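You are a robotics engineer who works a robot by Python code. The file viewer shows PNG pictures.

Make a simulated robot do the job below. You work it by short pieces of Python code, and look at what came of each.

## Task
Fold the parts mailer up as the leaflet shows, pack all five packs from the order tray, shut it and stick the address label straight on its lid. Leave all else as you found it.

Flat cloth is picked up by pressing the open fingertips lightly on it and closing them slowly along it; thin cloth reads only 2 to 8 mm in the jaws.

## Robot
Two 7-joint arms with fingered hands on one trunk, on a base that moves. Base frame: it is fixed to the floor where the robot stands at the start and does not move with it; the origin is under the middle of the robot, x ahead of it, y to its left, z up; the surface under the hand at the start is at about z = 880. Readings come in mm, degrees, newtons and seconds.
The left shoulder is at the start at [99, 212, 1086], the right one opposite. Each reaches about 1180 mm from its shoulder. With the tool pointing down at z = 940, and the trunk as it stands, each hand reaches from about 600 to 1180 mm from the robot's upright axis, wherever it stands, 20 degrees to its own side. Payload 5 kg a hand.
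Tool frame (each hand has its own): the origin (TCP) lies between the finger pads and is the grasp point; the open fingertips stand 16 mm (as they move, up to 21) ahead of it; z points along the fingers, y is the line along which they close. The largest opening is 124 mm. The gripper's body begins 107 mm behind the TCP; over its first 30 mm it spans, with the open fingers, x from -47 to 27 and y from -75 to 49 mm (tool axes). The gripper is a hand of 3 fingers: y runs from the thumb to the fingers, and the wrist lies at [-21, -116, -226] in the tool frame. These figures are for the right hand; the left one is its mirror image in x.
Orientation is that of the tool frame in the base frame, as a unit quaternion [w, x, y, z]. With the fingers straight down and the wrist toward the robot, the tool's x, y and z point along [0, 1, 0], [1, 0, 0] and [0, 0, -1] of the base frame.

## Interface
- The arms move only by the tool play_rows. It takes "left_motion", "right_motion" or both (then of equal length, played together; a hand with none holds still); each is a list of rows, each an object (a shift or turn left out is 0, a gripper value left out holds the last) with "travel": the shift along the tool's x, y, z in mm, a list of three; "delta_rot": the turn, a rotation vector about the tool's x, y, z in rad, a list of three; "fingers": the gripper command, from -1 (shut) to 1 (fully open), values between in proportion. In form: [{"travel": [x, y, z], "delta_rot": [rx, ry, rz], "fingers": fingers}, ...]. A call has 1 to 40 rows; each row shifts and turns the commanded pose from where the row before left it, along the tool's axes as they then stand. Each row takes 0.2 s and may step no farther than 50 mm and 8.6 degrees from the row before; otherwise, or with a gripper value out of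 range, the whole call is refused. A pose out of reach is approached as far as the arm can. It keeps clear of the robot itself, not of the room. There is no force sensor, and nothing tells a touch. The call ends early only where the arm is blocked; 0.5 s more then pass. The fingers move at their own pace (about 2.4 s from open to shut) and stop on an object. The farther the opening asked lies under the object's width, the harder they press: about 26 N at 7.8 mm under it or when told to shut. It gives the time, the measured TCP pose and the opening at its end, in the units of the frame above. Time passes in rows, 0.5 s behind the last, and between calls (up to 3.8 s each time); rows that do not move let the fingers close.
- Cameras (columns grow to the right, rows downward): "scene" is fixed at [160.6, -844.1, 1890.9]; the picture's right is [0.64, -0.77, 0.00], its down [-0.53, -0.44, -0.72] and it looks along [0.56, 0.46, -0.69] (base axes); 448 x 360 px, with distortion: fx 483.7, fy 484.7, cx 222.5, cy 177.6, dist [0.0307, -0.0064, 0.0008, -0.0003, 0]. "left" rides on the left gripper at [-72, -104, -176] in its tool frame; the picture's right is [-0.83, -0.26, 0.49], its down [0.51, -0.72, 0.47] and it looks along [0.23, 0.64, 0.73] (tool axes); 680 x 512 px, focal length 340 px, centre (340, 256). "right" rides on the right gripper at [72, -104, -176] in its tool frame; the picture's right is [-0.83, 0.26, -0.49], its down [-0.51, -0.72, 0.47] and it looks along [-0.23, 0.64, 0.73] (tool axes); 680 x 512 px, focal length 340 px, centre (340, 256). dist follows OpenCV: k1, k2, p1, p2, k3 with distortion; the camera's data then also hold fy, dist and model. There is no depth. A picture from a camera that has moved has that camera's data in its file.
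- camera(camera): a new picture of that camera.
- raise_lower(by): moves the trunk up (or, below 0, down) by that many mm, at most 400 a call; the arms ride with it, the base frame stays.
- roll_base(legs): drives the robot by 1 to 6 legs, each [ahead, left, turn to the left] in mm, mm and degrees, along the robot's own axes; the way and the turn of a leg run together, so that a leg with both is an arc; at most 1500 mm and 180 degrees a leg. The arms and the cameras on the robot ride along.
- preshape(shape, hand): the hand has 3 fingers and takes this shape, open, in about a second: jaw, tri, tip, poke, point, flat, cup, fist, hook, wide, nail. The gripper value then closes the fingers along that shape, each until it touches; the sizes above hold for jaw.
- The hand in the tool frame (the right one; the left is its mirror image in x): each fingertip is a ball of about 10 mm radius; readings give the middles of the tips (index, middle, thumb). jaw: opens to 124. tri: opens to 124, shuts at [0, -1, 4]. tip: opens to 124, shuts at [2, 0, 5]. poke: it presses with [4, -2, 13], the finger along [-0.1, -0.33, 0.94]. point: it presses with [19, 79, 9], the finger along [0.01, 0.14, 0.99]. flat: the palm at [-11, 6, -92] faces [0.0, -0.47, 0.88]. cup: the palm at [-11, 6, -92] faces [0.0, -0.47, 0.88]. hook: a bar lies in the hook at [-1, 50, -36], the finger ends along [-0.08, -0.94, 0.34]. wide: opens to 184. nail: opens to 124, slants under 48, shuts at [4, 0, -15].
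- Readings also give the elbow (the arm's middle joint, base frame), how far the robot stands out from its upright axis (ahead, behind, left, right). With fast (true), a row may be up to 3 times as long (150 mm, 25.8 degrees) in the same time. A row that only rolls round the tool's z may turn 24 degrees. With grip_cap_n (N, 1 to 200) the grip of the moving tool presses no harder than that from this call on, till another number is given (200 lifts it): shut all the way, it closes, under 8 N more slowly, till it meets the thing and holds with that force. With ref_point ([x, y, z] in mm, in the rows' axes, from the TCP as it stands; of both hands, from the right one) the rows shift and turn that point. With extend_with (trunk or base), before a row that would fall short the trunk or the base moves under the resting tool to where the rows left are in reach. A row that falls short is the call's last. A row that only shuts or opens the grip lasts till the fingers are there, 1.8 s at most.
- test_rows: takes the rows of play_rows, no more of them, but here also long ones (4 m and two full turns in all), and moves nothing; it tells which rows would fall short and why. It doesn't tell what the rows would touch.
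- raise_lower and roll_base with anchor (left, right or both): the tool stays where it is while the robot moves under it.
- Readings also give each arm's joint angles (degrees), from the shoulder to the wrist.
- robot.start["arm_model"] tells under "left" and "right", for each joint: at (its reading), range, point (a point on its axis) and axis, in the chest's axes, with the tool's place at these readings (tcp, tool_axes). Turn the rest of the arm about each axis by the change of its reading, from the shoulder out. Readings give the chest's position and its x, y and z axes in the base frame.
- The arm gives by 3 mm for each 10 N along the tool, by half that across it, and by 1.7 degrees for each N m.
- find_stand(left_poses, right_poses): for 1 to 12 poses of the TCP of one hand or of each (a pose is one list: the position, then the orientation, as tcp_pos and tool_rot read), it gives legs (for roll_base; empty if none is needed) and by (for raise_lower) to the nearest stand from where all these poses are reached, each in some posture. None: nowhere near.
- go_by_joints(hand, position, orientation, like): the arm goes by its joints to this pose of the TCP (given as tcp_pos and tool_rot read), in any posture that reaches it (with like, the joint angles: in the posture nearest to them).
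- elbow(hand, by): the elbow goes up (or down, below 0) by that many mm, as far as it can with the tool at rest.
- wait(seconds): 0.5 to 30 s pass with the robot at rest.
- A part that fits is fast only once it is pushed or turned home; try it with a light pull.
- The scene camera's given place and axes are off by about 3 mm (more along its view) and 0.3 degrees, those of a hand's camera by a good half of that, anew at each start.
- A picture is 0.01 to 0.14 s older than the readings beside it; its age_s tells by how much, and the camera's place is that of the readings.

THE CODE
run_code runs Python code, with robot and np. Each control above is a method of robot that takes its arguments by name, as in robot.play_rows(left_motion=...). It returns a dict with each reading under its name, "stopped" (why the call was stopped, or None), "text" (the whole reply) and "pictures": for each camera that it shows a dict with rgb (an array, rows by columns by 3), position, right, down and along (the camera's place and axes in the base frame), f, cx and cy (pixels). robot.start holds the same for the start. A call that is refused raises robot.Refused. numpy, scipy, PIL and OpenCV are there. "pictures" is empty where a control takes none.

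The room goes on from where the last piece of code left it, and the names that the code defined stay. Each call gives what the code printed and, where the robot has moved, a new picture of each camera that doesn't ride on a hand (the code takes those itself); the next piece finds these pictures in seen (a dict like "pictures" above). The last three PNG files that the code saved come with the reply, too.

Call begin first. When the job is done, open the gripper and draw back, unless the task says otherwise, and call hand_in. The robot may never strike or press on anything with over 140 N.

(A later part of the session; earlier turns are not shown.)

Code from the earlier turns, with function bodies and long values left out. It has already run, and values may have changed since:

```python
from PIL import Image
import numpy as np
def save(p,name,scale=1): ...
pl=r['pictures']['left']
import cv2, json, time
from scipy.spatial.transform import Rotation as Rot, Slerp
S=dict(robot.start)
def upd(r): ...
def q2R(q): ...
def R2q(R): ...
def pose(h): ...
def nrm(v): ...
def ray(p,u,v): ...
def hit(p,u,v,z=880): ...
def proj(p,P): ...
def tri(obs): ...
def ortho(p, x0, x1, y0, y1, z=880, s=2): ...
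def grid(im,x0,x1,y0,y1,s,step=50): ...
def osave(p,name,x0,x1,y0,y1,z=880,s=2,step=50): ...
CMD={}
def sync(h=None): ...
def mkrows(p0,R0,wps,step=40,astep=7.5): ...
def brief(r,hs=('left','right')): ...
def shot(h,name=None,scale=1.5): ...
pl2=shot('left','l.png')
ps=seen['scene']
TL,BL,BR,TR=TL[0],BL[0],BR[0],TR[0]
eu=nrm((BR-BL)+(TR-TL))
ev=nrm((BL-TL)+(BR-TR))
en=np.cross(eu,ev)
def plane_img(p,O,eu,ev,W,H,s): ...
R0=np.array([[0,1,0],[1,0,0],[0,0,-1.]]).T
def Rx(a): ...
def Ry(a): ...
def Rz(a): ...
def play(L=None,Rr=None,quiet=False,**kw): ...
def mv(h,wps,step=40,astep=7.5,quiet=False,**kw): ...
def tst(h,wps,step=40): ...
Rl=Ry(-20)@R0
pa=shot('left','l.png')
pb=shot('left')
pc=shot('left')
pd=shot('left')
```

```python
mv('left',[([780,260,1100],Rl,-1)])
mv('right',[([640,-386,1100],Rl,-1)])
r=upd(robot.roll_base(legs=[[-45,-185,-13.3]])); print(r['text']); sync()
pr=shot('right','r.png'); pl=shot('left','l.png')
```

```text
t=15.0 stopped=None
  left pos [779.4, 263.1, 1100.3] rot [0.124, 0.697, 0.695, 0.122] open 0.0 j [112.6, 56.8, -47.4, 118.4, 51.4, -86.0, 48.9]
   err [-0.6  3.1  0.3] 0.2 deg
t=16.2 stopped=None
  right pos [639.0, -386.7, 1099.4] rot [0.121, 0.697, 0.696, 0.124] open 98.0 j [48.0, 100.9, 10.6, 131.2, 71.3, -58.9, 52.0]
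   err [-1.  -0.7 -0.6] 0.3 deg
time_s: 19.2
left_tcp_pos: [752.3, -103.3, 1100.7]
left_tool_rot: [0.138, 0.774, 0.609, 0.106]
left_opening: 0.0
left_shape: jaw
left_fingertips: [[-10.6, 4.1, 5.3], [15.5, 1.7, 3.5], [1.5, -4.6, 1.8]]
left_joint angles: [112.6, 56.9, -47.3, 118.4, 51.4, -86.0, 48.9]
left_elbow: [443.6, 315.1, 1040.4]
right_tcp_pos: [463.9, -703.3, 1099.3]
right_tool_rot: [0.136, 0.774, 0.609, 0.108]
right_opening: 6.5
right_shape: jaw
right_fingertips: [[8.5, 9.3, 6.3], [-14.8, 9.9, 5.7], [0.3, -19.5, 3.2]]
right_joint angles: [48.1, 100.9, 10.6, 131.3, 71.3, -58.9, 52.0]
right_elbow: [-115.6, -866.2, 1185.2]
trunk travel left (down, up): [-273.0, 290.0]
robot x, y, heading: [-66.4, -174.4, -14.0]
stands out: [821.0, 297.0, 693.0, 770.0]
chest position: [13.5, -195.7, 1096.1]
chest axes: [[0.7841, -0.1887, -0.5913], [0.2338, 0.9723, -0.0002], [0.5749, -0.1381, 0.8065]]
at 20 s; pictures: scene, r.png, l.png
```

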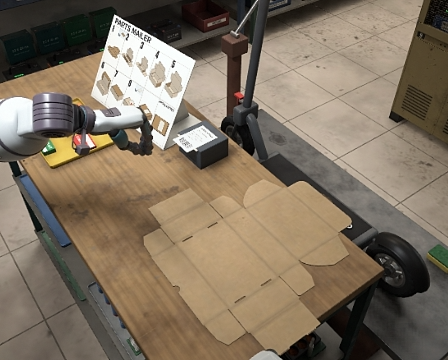

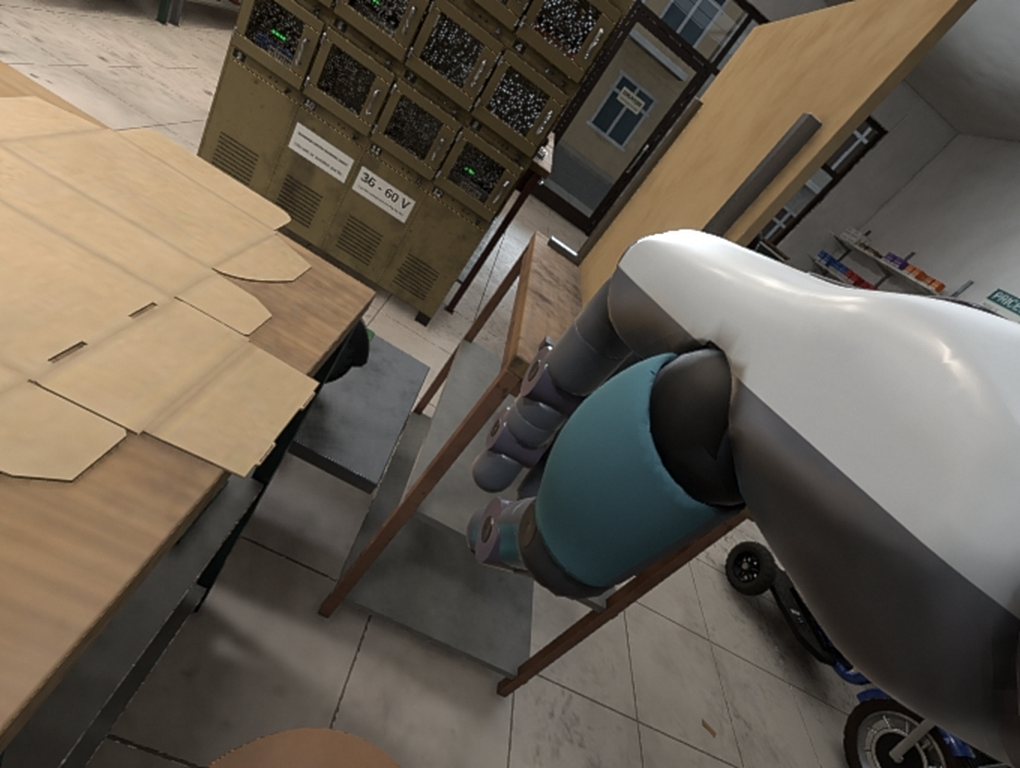

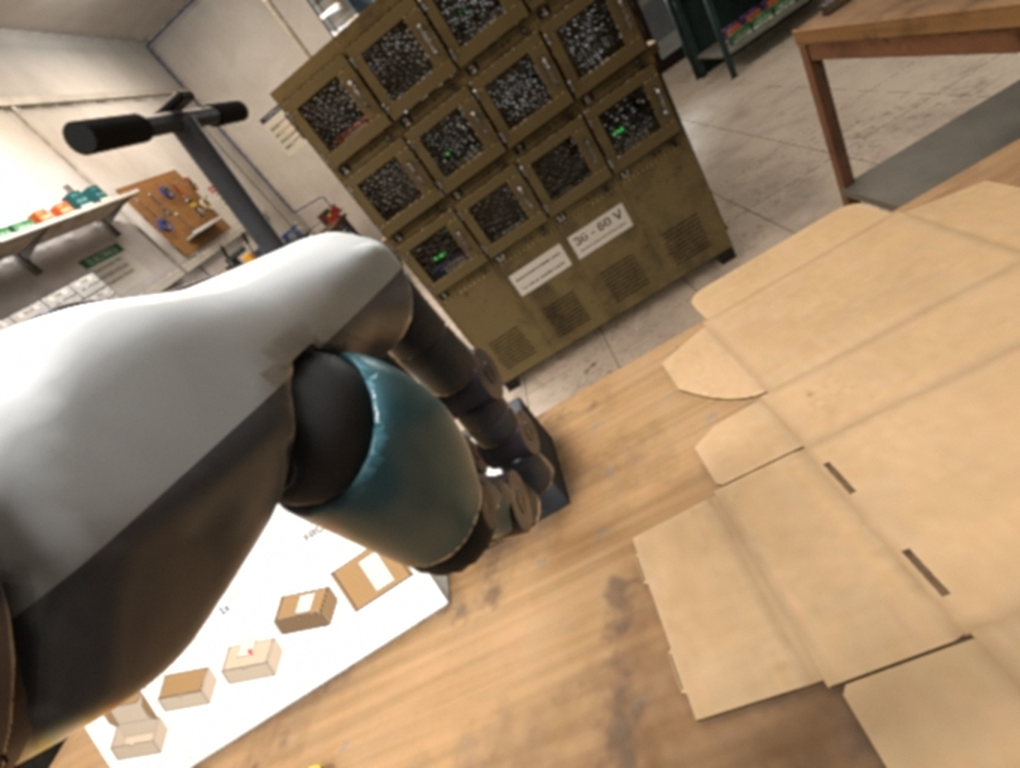

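```python
TH=-13.3; RT=Rz(TH); OT=np.array([745.,-370,880])
def W(p): return OT+RT@np.array(p,float)
def T(p): return RT.T@(np.array(p,float)-OT)
def tcam(p):
    q=dict(p); q['position']=T(p['position'])
    for k in('right','down','along'): q[k]=RT.T@np.array(p[k])
    return q
def tpose(h):
    p,R=pose(h); return T(p),RT.T@R
def tcmd(h):
    p,R=CMD[h]; return T(p),RT.T@R
def cw(wps): return [tuple([None if w[0] is None else W(w[0]), None if (len(w)<2 or w[1] is None) else RT@w[1]]+list(w[2:])) for w in wps]
def tm(h,wps,**kw): return mv(h,cw(wps),**kw)
def tshot(h,name=None,scale=1.5): return tcam(shot(h,name,scale))
print(tpose('left'),tpose('right'))
tm('right',[([-60,-230,200],Ry(15)@R0)])
p1=tshot('right','r.png'); osave(p1,'o1.png',-200,400,-300,300,0,2)
```

```text
(array([-54.25, 261.23, 220.7 ]), array([[ 0.01,  0.94,  0.34],
       [ 1.  , -0.  , -0.01],
       [-0.  ,  0.34, -0.94]])) (array([-196.89, -389.03,  219.3 ]), array([[ 0.01,  0.94,  0.34],
       [ 1.  , -0.01, -0.  ],
       [ 0.  ,  0.34, -0.94]]))
t=24.8 stopped=None
  right pos [634.8, -581.6, 1081.0] rot [-0.101, 0.778, 0.615, -0.079] open 0.0 j [-2.2, 140.1, 45.4, 95.8, 111.8, -64.7, 42.2]
   err [ 1.1  -1.57  1.  ] 0.3 deg
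at 25 s; pictures: scene, r.png, o1.png
```

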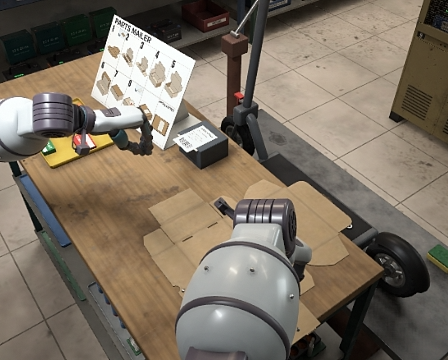

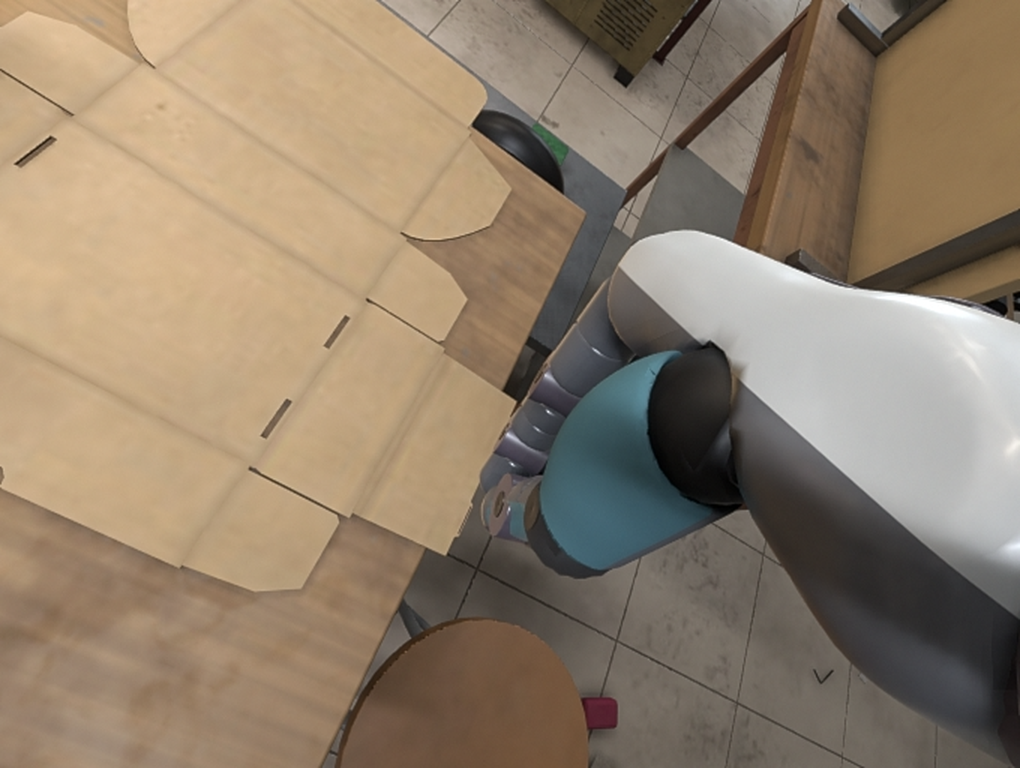

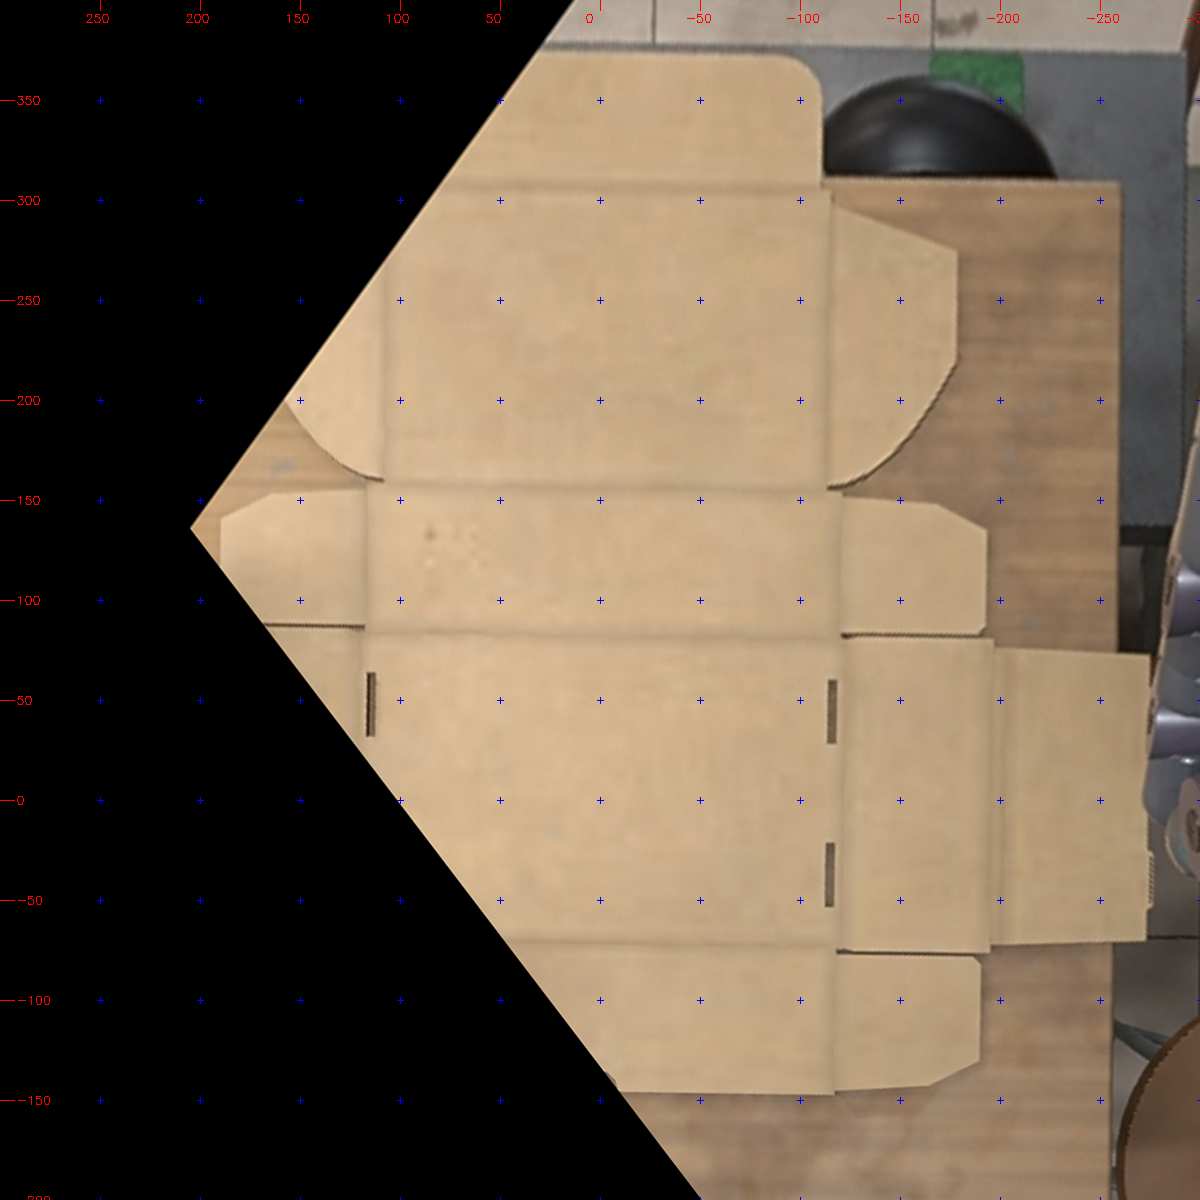

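```python
tm('left',[([-80,330,220],None)])
tm('right',[([-100,-30,170],Ry(5)@R0)])
p2=tshot('right','r.png'); osave(p2,'o2.png',-320,400,-150,350,0,2)
print(S['right_elbow'])
```

```text
t=28.9 stopped=None
  left pos [745.7, -31.3, 1099.8] rot [0.137, 0.774, 0.609, 0.107] open 0.0 j [109.6, 66.0, -44.1, 119.6, 56.8, -80.5, 45.0]
   err [ 2.64 -0.85 -0.2 ] 0.2 deg
t=31.4 stopped=None
  right pos [640.5, -375.3, 1049.8] rot [-0.035, 0.783, 0.621, -0.025] open 0.0 j [-17.4, 146.7, 70.1, 108.4, 87.9, -71.9, 74.6]
   err [-0.28  0.89 -0.2 ] 0.3 deg
[260.2, -715.1, 1321.8]
at 32 s; pictures: scene, r.png, o2.png
```

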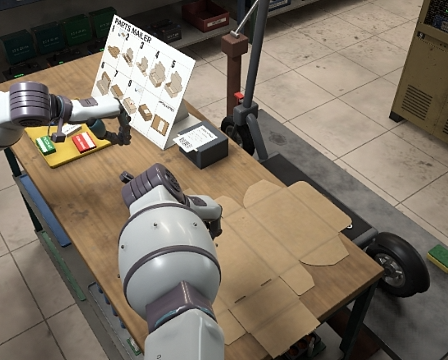

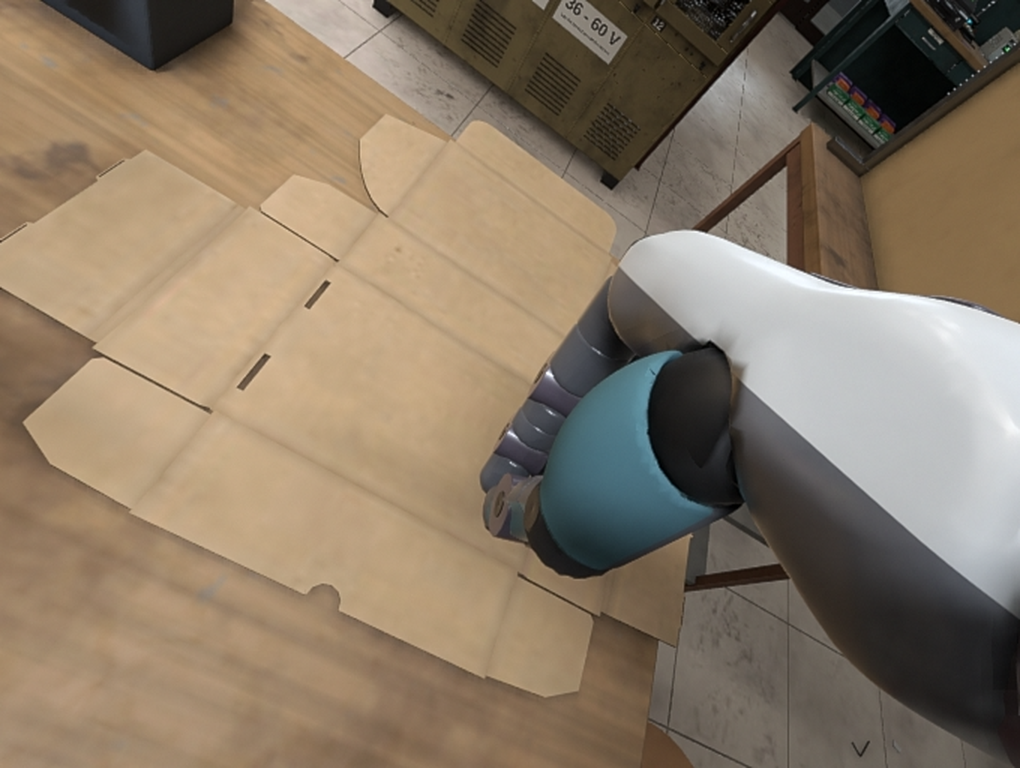

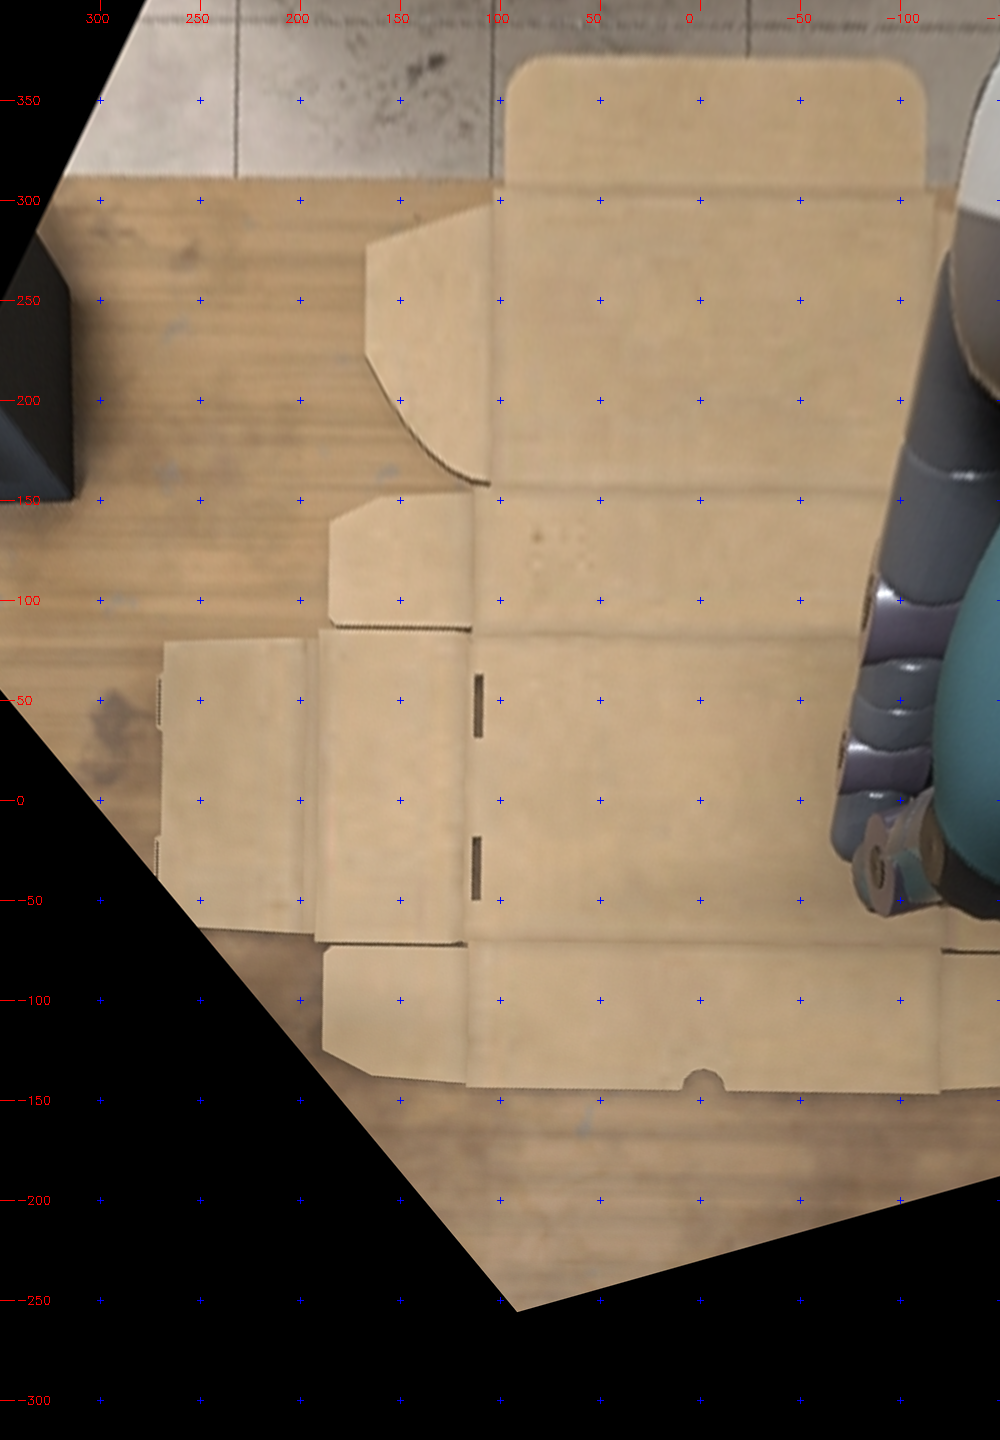

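```python
def tr2(*obs,sc=1.5): return tri([(p,(u+.5)/sc-.5,(v+.5)/sc-.5) for p,u,v in obs])
for a,b in [((54,138),(327,282)),((18,164),(307,307)),((73,114),(337,261)),((250,468),(519,575)),((155,67),(387,216)),((302,589),(578,691)),((181,567),(485,677)),((447,554),(676,645))]:
    print(tr2((p1,*a),(p2,*b)))
def crop(p,box,name,sc=4):
    im=Image.fromarray(np.asarray(p['rgb']).astype(np.uint8)).crop(box); im.resize((im.width*sc,im.height*sc),Image.LANCZOS).save(name)
crop(pr,(0,120,280,360),'c1.png'); crop(p2,(0,60,300,380),'c2.png',3)
```

```text
(array([ 60.95, 110.78,   3.06]), [1.4, 1.4])
(array([ 30.05, 110.36,   5.58]), [1.4, 1.4])
(array([ 84.49, 115.  ,   2.87]), [1.7, 1.7])
(array([ -76.66, -119.76,    4.95]), [0.6, 0.6])
(array([157.72, 105.84,   2.55]), [1.3, 1.3])
(array([-130.35, -190.28,    3.22]), [0.2, 0.2])
(array([-146.25, -118.21,    4.03]), [0.1, 0.1])
(array([ -68.97, -273.09,    2.27]), [0.1, 0.1])
at 32 s; pictures: c1.png, c2.png
```

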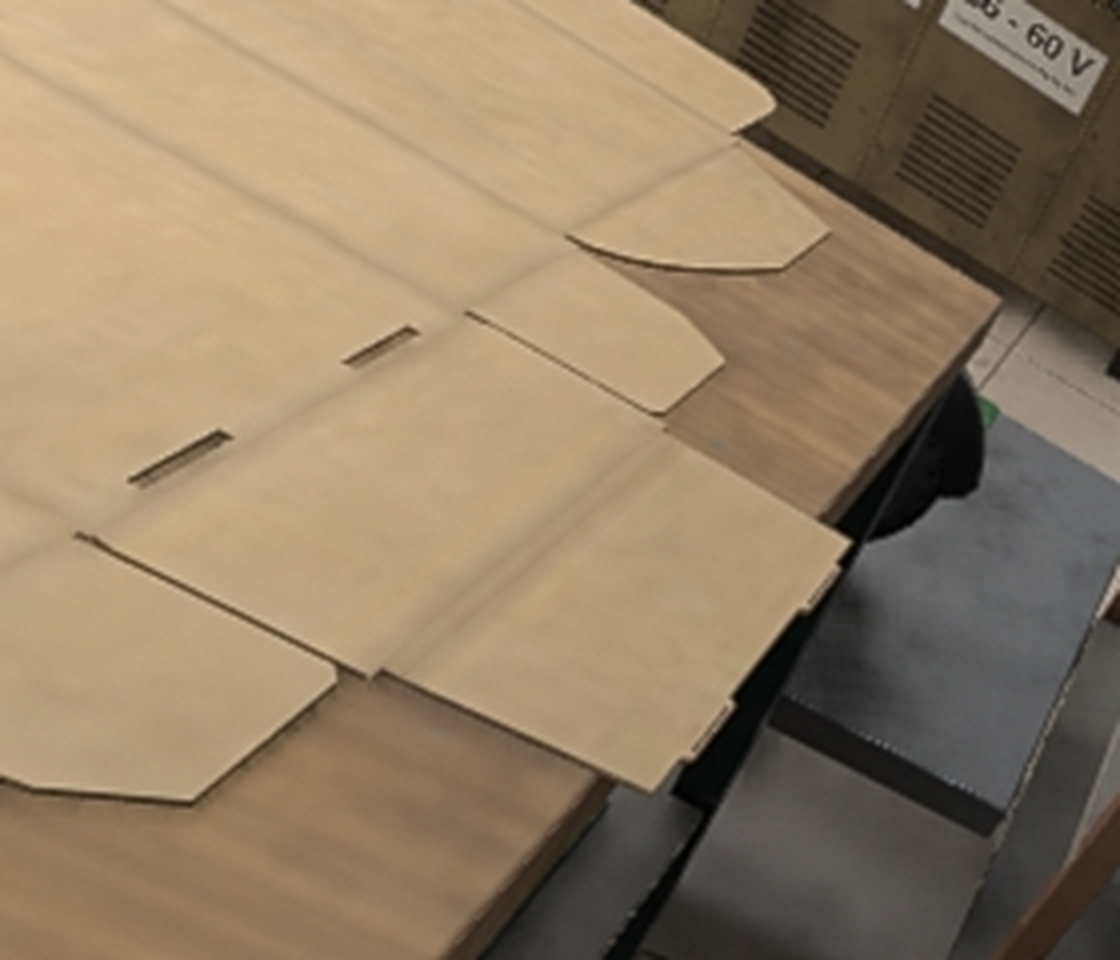

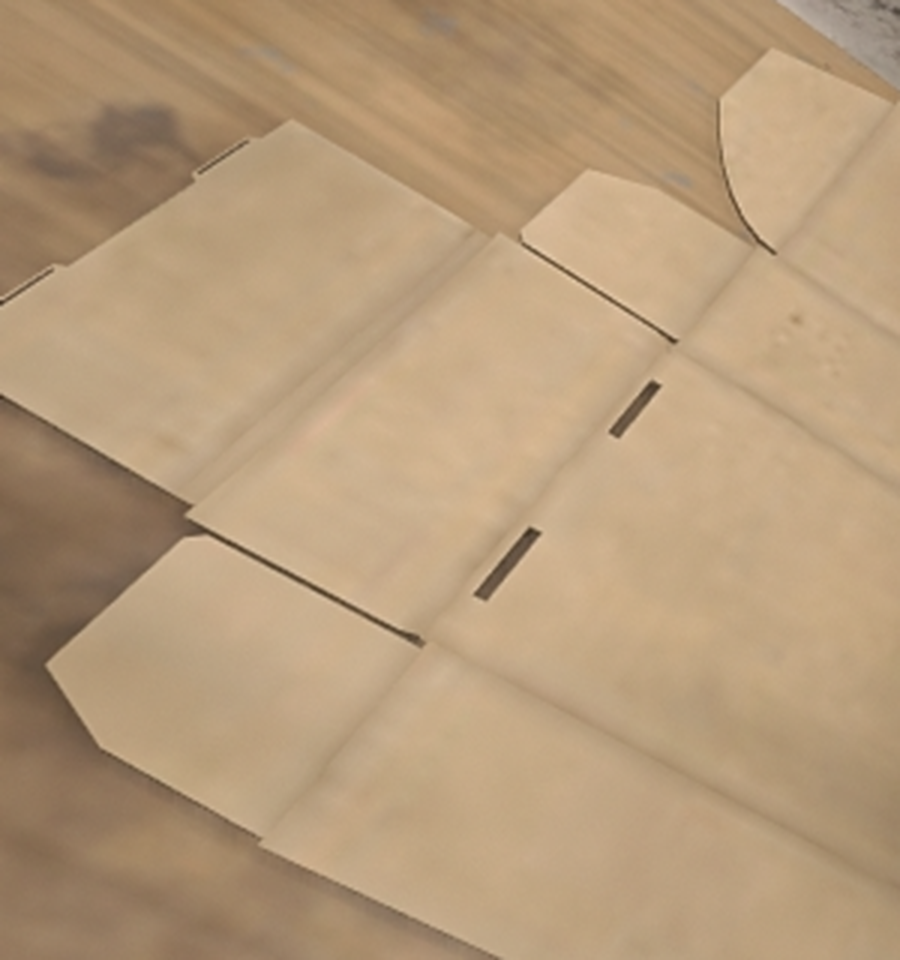

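```python
tm('right',[([-60,-200,230],Ry(-15)@R0)])
tm('left',[([-20,130,250],Ry(-10)@R0)])
ph=tshot('right','r.png')
print(S['right_elbow'],S['left_elbow'])
```

```text
t=35.2 stopped=None
  right pos [639.7, -549.2, 1109.8] rot [0.1, 0.776, 0.617, 0.082] open 0.0 j [-12.3, 126.6, 66.8, 116.3, 69.2, -64.6, 68.6]
   err [-0.9   1.63 -0.2 ] 0.4 deg
t=36.9 stopped=None
  left pos [757.9, -237.6, 1130.7] rot [0.066, 0.782, 0.618, 0.055] open 0.0 j [122.5, 37.5, -53.1, 105.0, 53.0, -99.6, 51.3]
   err [2.46 1.29 0.7 ] 0.3 deg
[133.6, -817.1, 1282.0] [527.5, 174.1, 1080.3]
at 37 s; pictures: scene, r.png
```

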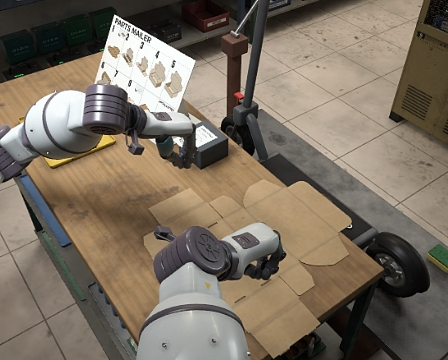

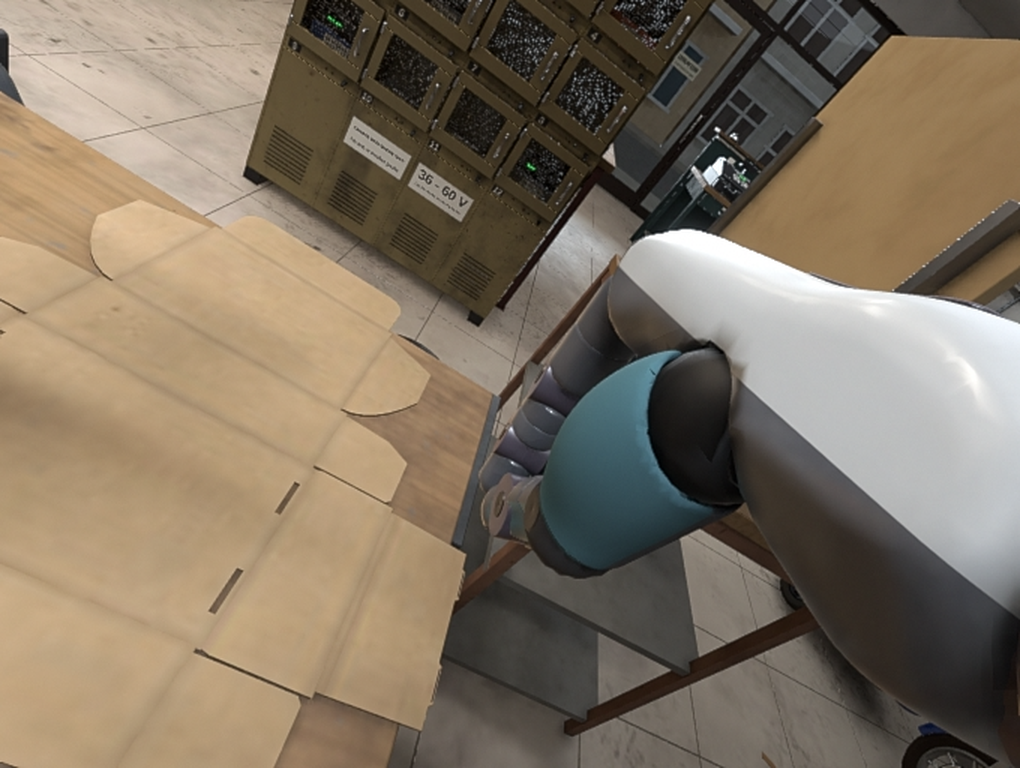

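```python
def Rt(yaw=0,pitch=0,roll=0): return Rz(yaw)@Ry(-pitch)@Rx(roll)@R0
tst('right',cw([([-20,-100,280],Rt(70,35))]))
tm('right',[([-20,-100,280],Rt(70,35))])
tm('left',[([0,130,200],Rt(0,0))])
ph=tshot('right','r.png')
print(S['right_elbow'],S['left_elbow'])
```

```text
every row is in reach
right fingertips at the last pose, as now bent (base frame): [[704.0, -453.0, 1160.0], [717.0, -467.0, 1159.0], [702.0, -466.0, 1156.0]]
t=41.8 stopped=None
  right pos [704.2, -461.1, 1158.5] rot [0.086, 0.275, 0.914, 0.286] open 0.0 j [-42.8, 128.2, 97.7, 91.4, 138.5, -44.5, -41.6]
   err [ 1.67  1.62 -1.5 ] 0.3 deg
t=42.8 stopped=None
  left pos [779.0, -244.1, 1080.1] rot [-0.004, 0.785, 0.619, 0.001] open 0.0 j [120.5, 34.6, -54.1, 97.3, 56.7, -101.2, 48.2]
   err [ 4.09 -0.61  0.1 ] 0.5 deg
[205.2, -824.9, 1151.9] [535.8, 148.7, 1066.0]
at 43 s; pictures: scene, r.png
```

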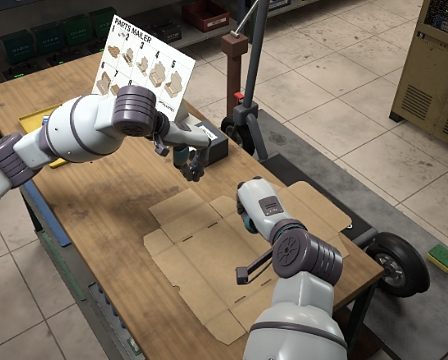

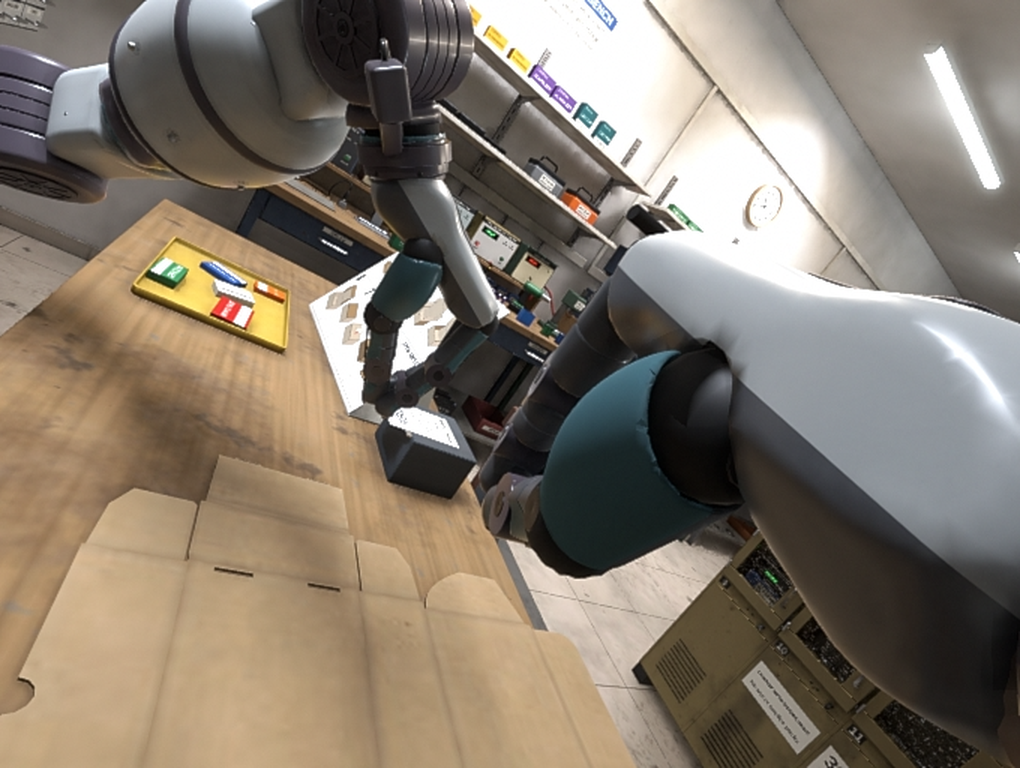

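```python
tm('right',[([-40,-130,270],Rt(65,25))])
tm('left',[([-60,50,90],Rt(0,0))])
def handview(p,h,s=2.2):
    P,R=tpose(h)
    O=P+R@np.array([0,-130,-200.]); im=plane_img(p,O,R[:,1],R[:,2],280,240,s).copy()
    for y in range(-120,150,20):
        for z in range(-200,40,20):
            cv2.circle(im,(int((y+130)*s),int((z+200)*s)),2 if (y%100==0 or z%100==0) else 1,(255,0,0) if (y==0 or z==0) else (0,255,255),-1)
    return im
ims=[]
def look(label):
    im=handview(tshot('right'),'left'); cv2.putText(im,label,(5,20),0,0.7,(255,255,0),2); ims.append(im); print(label,S['left_opening'],S['left_fingertips'])
def grip(h,g,n=1,**kw):
    r=play(*(([{'fingers':float(g)}]+[{'travel':[0,0,0]}]*(n-1),None) if h=='left' else (None,[{'fingers':float(g)}]+[{'travel':[0,0,0]}]*(n-1))),quiet=True,**kw); return r
look('jaw shut')
grip('left',0,3); look('jaw half')
grip('left',1,3); look('jaw open')
upd(robot.preshape(shape='wide',hand='left')); look('wide')
Image.fromarray(np.vstack([np.hstack(ims[:2]),np.hstack(ims[2:4])])).save('h1.png')
upd(robot.preshape(shape='nail',hand='left')); grip('left',-0.35,4); look('nail 40')
grip('left',-1,4); look('nail shut')
upd(robot.preshape(shape='point',hand='left')); look('point')
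upd(robot.preshape(shape='poke',hand='left')); look('poke')
Image.fromarray(np.vstack([np.hstack(ims[4:6]),np.hstack(ims[6:8])])).save('h2.png')
upd(robot.preshape(shape='flat',hand='left')); look('flat')
upd(robot.preshape(shape='hook',hand='left')); look('hook')
upd(robot.preshape(shape='tip',hand='left')); look('tip open')
grip('left',-1,6); look('tip shut')
Image.fromarray(np.vstack([np.hstack(ims[8:10]),np.hstack(ims[10:12])])).save('h3.png')
```

```text
t=46.6 stopped=None
  right pos [674.2, -484.4, 1151.0] rot [0.071, 0.322, 0.921, 0.208] open 0.0 j [-34.8, 125.8, 90.5, 95.1, 130.1, -47.6, -30.0]
   err [-1.97  2.91  1.  ] 0.5 deg
t=48.7 stopped=None
  left pos [699.8, -306.5, 967.4] rot [-0.002, 0.784, 0.621, 0.001] open 0.0 j [112.8, 33.0, -59.4, 109.8, 50.8, -100.9, 61.6]
   err [ 1.69  1.04 -2.6 ] 0.3 deg
jaw shut 0.0 [[-10.6, 4.1, 5.3], [15.5, 1.7, 3.5], [1.5, -4.6, 1.8]]
jaw half 60.1 [[-9.0, 40.9, 5.6], [15.2, 40.1, 4.7], [-0.9, -42.3, 2.7]]
jaw open 116.3 [[-8.6, 70.9, 4.1], [15.9, 71.4, 5.0], [0.0, -71.9, 2.2]]
wide 182.2 [[-9.3, 101.4, -20.1], [15.8, 101.8, -18.2], [0.0, -102.1, -19.0]]
nail 40 39.9 [[-3.6, 29.9, -14.3], [12.5, -3.8, -57.0], [-2.8, -31.1, -15.5]]
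nail shut 0.1 [[-7.5, 5.4, -14.5], [13.1, -3.4, -65.1], [-2.2, -9.2, -17.1]]
point 0.1 [[-18.9, 79.1, -1.4], [13.6, -8.9, -67.5], [-24.5, 40.3, -34.1]]
poke 0.1 [[-6.7, -6.5, 1.3], [13.6, -3.4, -49.8], [-23.1, 5.0, -44.0]]
flat 119.0 [[-14.7, 114.7, -26.0], [15.2, 128.0, -20.2], [-54.2, 66.7, -58.2]]
hook 40.0 [[-11.7, 44.4, -18.6], [13.6, 49.1, -11.2], [-61.4, 61.0, -52.7]]
tip open 119.8 [[-1.0, 71.9, 2.8], [13.3, -1.5, -51.2], [-7.8, -66.1, 4.6]]
tip shut 0.0 [[-5.0, 4.5, 5.0], [12.5, -4.2, -69.8], [0.5, -7.8, 2.8]]
at 76 s; pictures: scene, h1.png, h2.png, h3.png
```

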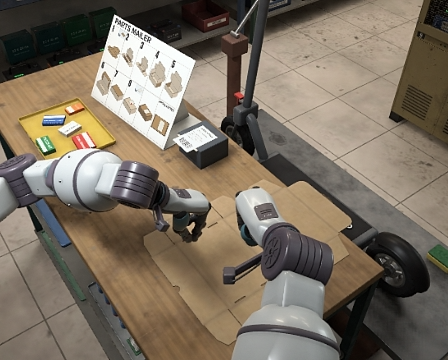

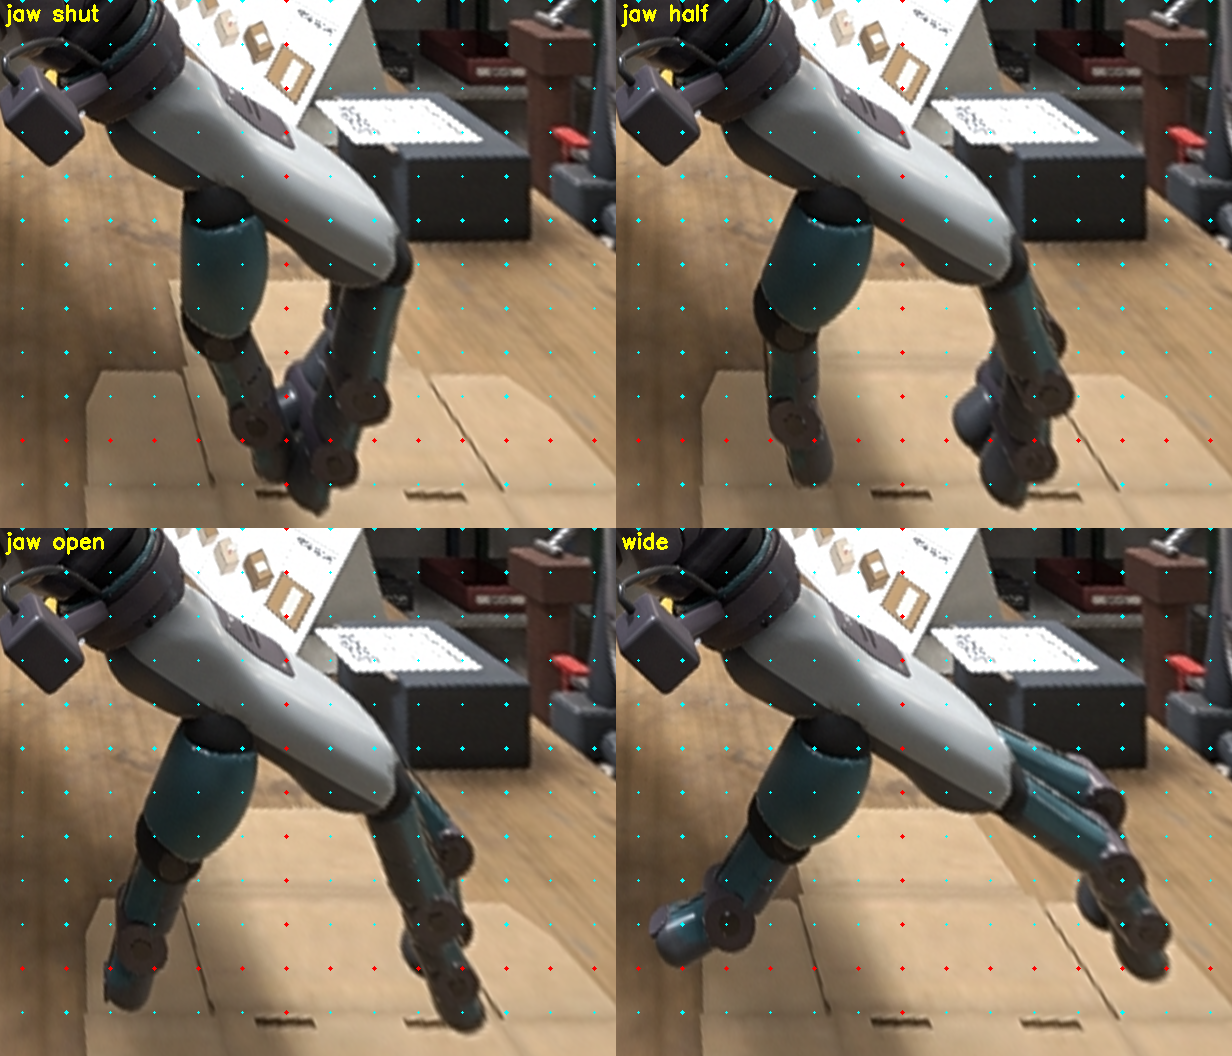

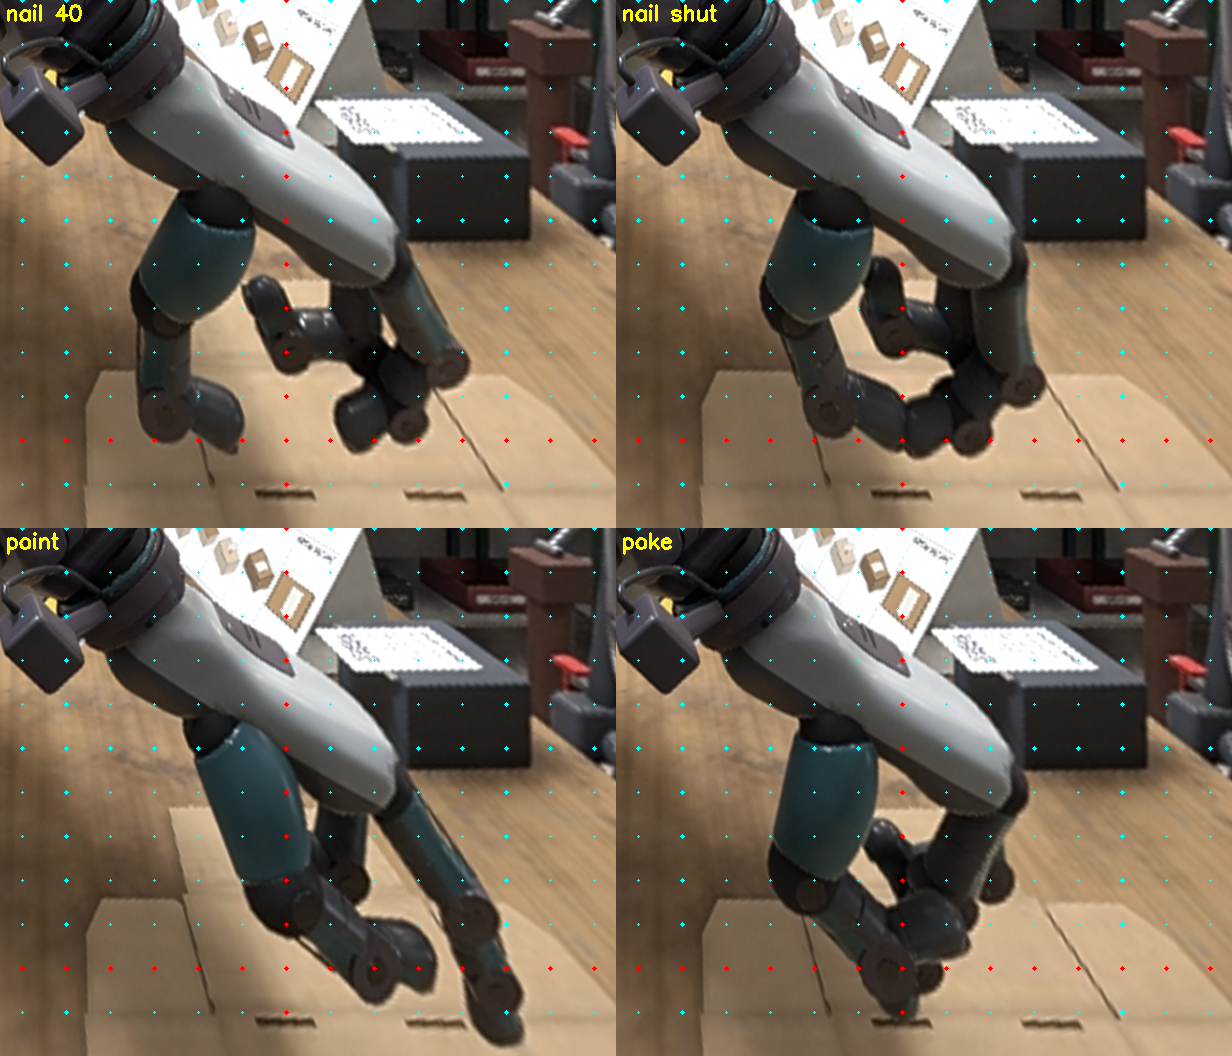

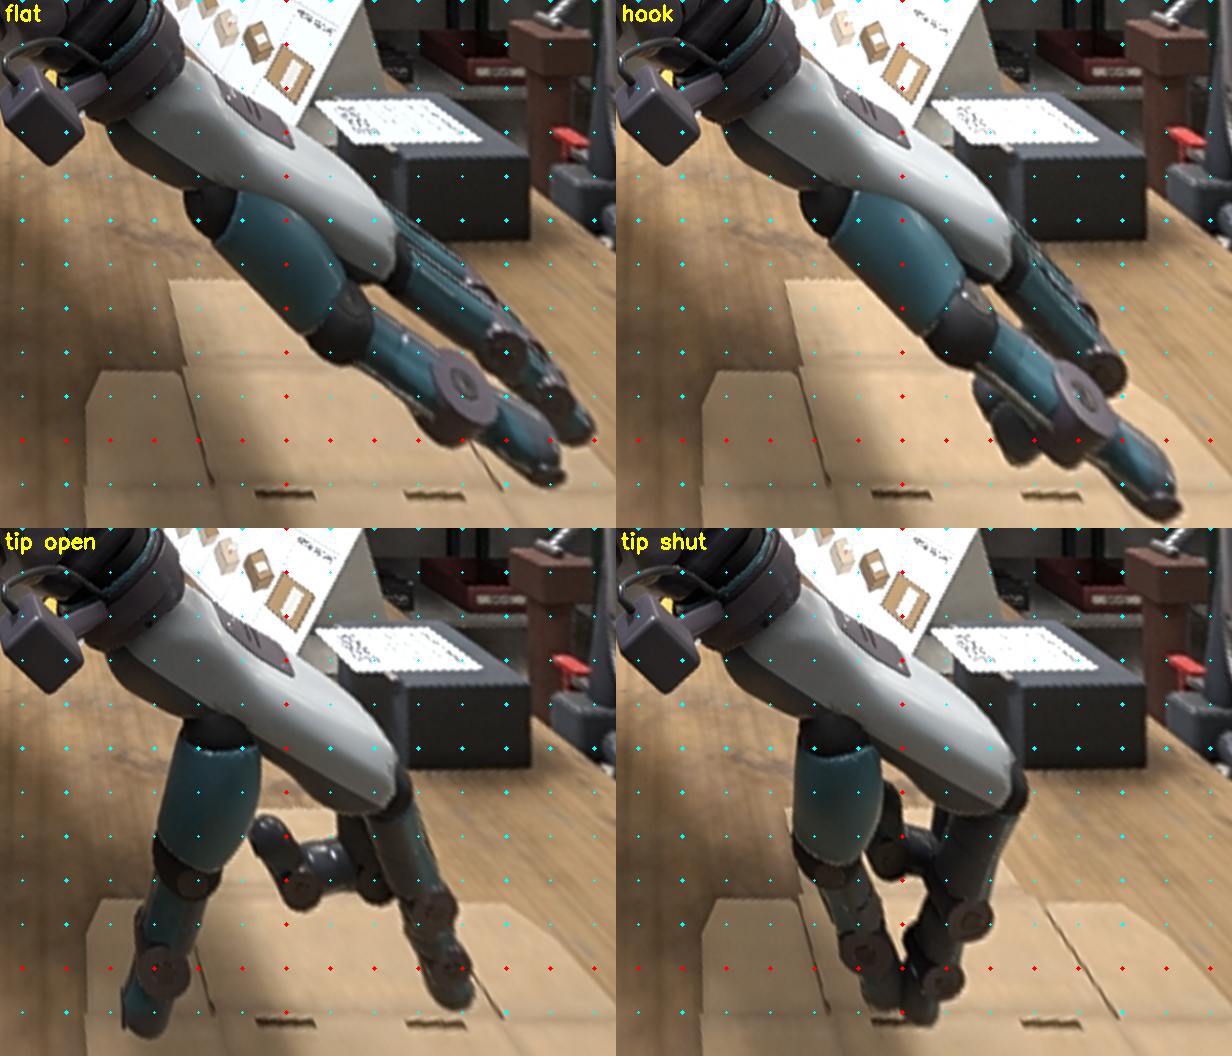

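```python
from scipy.optimize import least_squares
AM=robot.start['arm_model']
def chest():
    return T(S['chest position']), RT.T@np.array(S['chest axes']).T
def rodr(a,t):
    K=np.array([[0,-a[2],a[1]],[a[2],0,-a[0]],[-a[1],a[0],0]]); return np.eye(3)+np.sin(t)*K+(1-np.cos(t))*K@K
_A={h:(np.array(AM[h]['at']),np.array(AM[h]['point']),np.array([nrm(a) for a in AM[h]['axis']]),np.array(AM[h]['tcp']),np.array(AM[h]['tool_axes']).T,np.array(AM[h]['range'])) for h in AM}
def fk(h,q,ch=None):
    at,pts,ax,tcp,ta,rng=_A[h]; c,C=ch or chest()
    R=C.copy();t=c.copy();J=[]
    for i in range(7):
        J.append(R@pts[i]+t)
        Ri=rodr(ax[i],np.radians(q[i]-at[i])); t=t+R@(pts[i]-Ri@pts[i]); R=R@Ri
    return R@tcp+t,R@ta,np.array(J)
for h in('left','right'):
    p,R,J=fk(h,S[h+'_joint angles']); print(p,tpose(h)[0],J[3],T(S[h+'_elbow'])); print(J)
def ik(h,p,R,q0,ch=None,w=0.02):
    rng=_A[h][5]; ch=ch or chest(); q0=np.clip(np.array(q0,float),rng[:,0]+2.1,rng[:,1]-2.1)
    def f(q):
        a,B,_=fk(h,q,ch); return np.r_[a-p,300*Rot.from_matrix(R.T@B).as_rotvec(),w*(q-q0)]
    s=least_squares(f,q0,bounds=(rng[:,0]+2,rng[:,1]-2),max_nfev=60)
    return s.x,np.linalg.norm(s.fun[:6])
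def iks(h,p,R,n=14,seed=0,ch=None):
    rng=_A[h][5]; rs=np.random.RandomState(seed); out=[]
    for i in range(n):
        q0=S[h+'_joint angles'] if i==0 else rs.uniform(rng[:,0],rng[:,1])*0.7+0.3*rng.mean(1)
        q,e=ik(h,np.array(p,float),R,q0,ch)
        if e<1.5: out.append((min((q-rng[:,0]).min(),(rng[:,1]-q).min()),q,fk(h,q,ch)[2]))
    out.sort(key=lambda x:-x[0]); return out
def showik(h,p,R,n=14,k=4,ch=None):
    o=iks(h,p,R,n,ch=ch)
    if not o: print(h,'none')
    for m,q,J in o[:k]: print(h,'margin %.0f'%m,np.round(q),'elbow',np.round(J[3]),'wrist',np.round(J[5]))
print(chest())
t0=time.time(); showik('right',[-150,-30,10],Rt(0,0)); print(time.time()-t0)
showik('left',[0,60,10],Rt(-70,10))
```

```text
[-57.55  51.25  87.25] [-58.48  51.32  87.4 ] [-322.59  444.33  125.37] [-320.62  443.02  126.6 ]
[[-734.63  127.5   204.68]
 [-734.3   211.3   204.68]
 [-616.97  289.02  176.7 ]
 [-322.59  444.33  125.37]
 [-251.15  331.66  184.16]
 [-172.92   71.94  313.12]
 [-139.84   72.06  269.12]]
[ -42.  -128.4  271. ] [ -42.8  -127.57  271.  ] [-445.4  -580.32  305.4 ] [-447.59 -579.51  306.8 ]
[[-735.64 -128.41  204.68]
 [-735.97 -212.11  204.68]
 [-657.09 -328.85  231.95]
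 [-445.4  -580.32  305.4 ]
 [-322.34 -515.46  349.02]
 [-107.71 -319.72  425.23]
 [ -87.1  -275.63  399.72]]
(array([-751.27,   -0.34,  216.5 ]), array([[ 0.81,  0.  ,  0.59],
       [-0.  ,  1.  , -0.  ],
       [-0.59,  0.  ,  0.81]]))
right margin 20 [ 120.   38.  -79.  124. -127.   94.  -99.] elbow [-342. -483.  170.] wrist [-266.  -51.  235.]
right margin 15 [ 112.   36.  -70.  124. -131.  100. -104.] elbow [-342. -471.  115.] wrist [-266.  -51.  235.]
right margin 6 [-45. 141.  85. 124.  59. -83.  88.] elbow [-346. -486.  261.] wrist [-266.  -51.  236.]
right margin 2 [  93.   27.  -48.  124.   36. -113.   61.] elbow [-356. -406.  -15.] wrist [-266.  -51.  235.]
2.413148880004883
left margin 42 [ 99.  34. -46.  90.  86. -73. -27.] elbow [-357.  455.   36.] wrist [-32. 211. 212.]
left margin 38 [ 95.  31. -40.  90.  82. -77. -27.] elbow [-357.  437.   13.] wrist [-32. 211. 212.]
left margin 35 [ 94.  29. -37.  90.  80. -80. -27.] elbow [-357.  426.    1.] wrist [-32. 211. 212.]
left margin 30 [ 91.  25. -30.  90.  75. -85. -29.] elbow [-357.  396.  -27.] wrist [-32. 211. 212.]
at 76 s; pictures: none, as the robot has not moved
```

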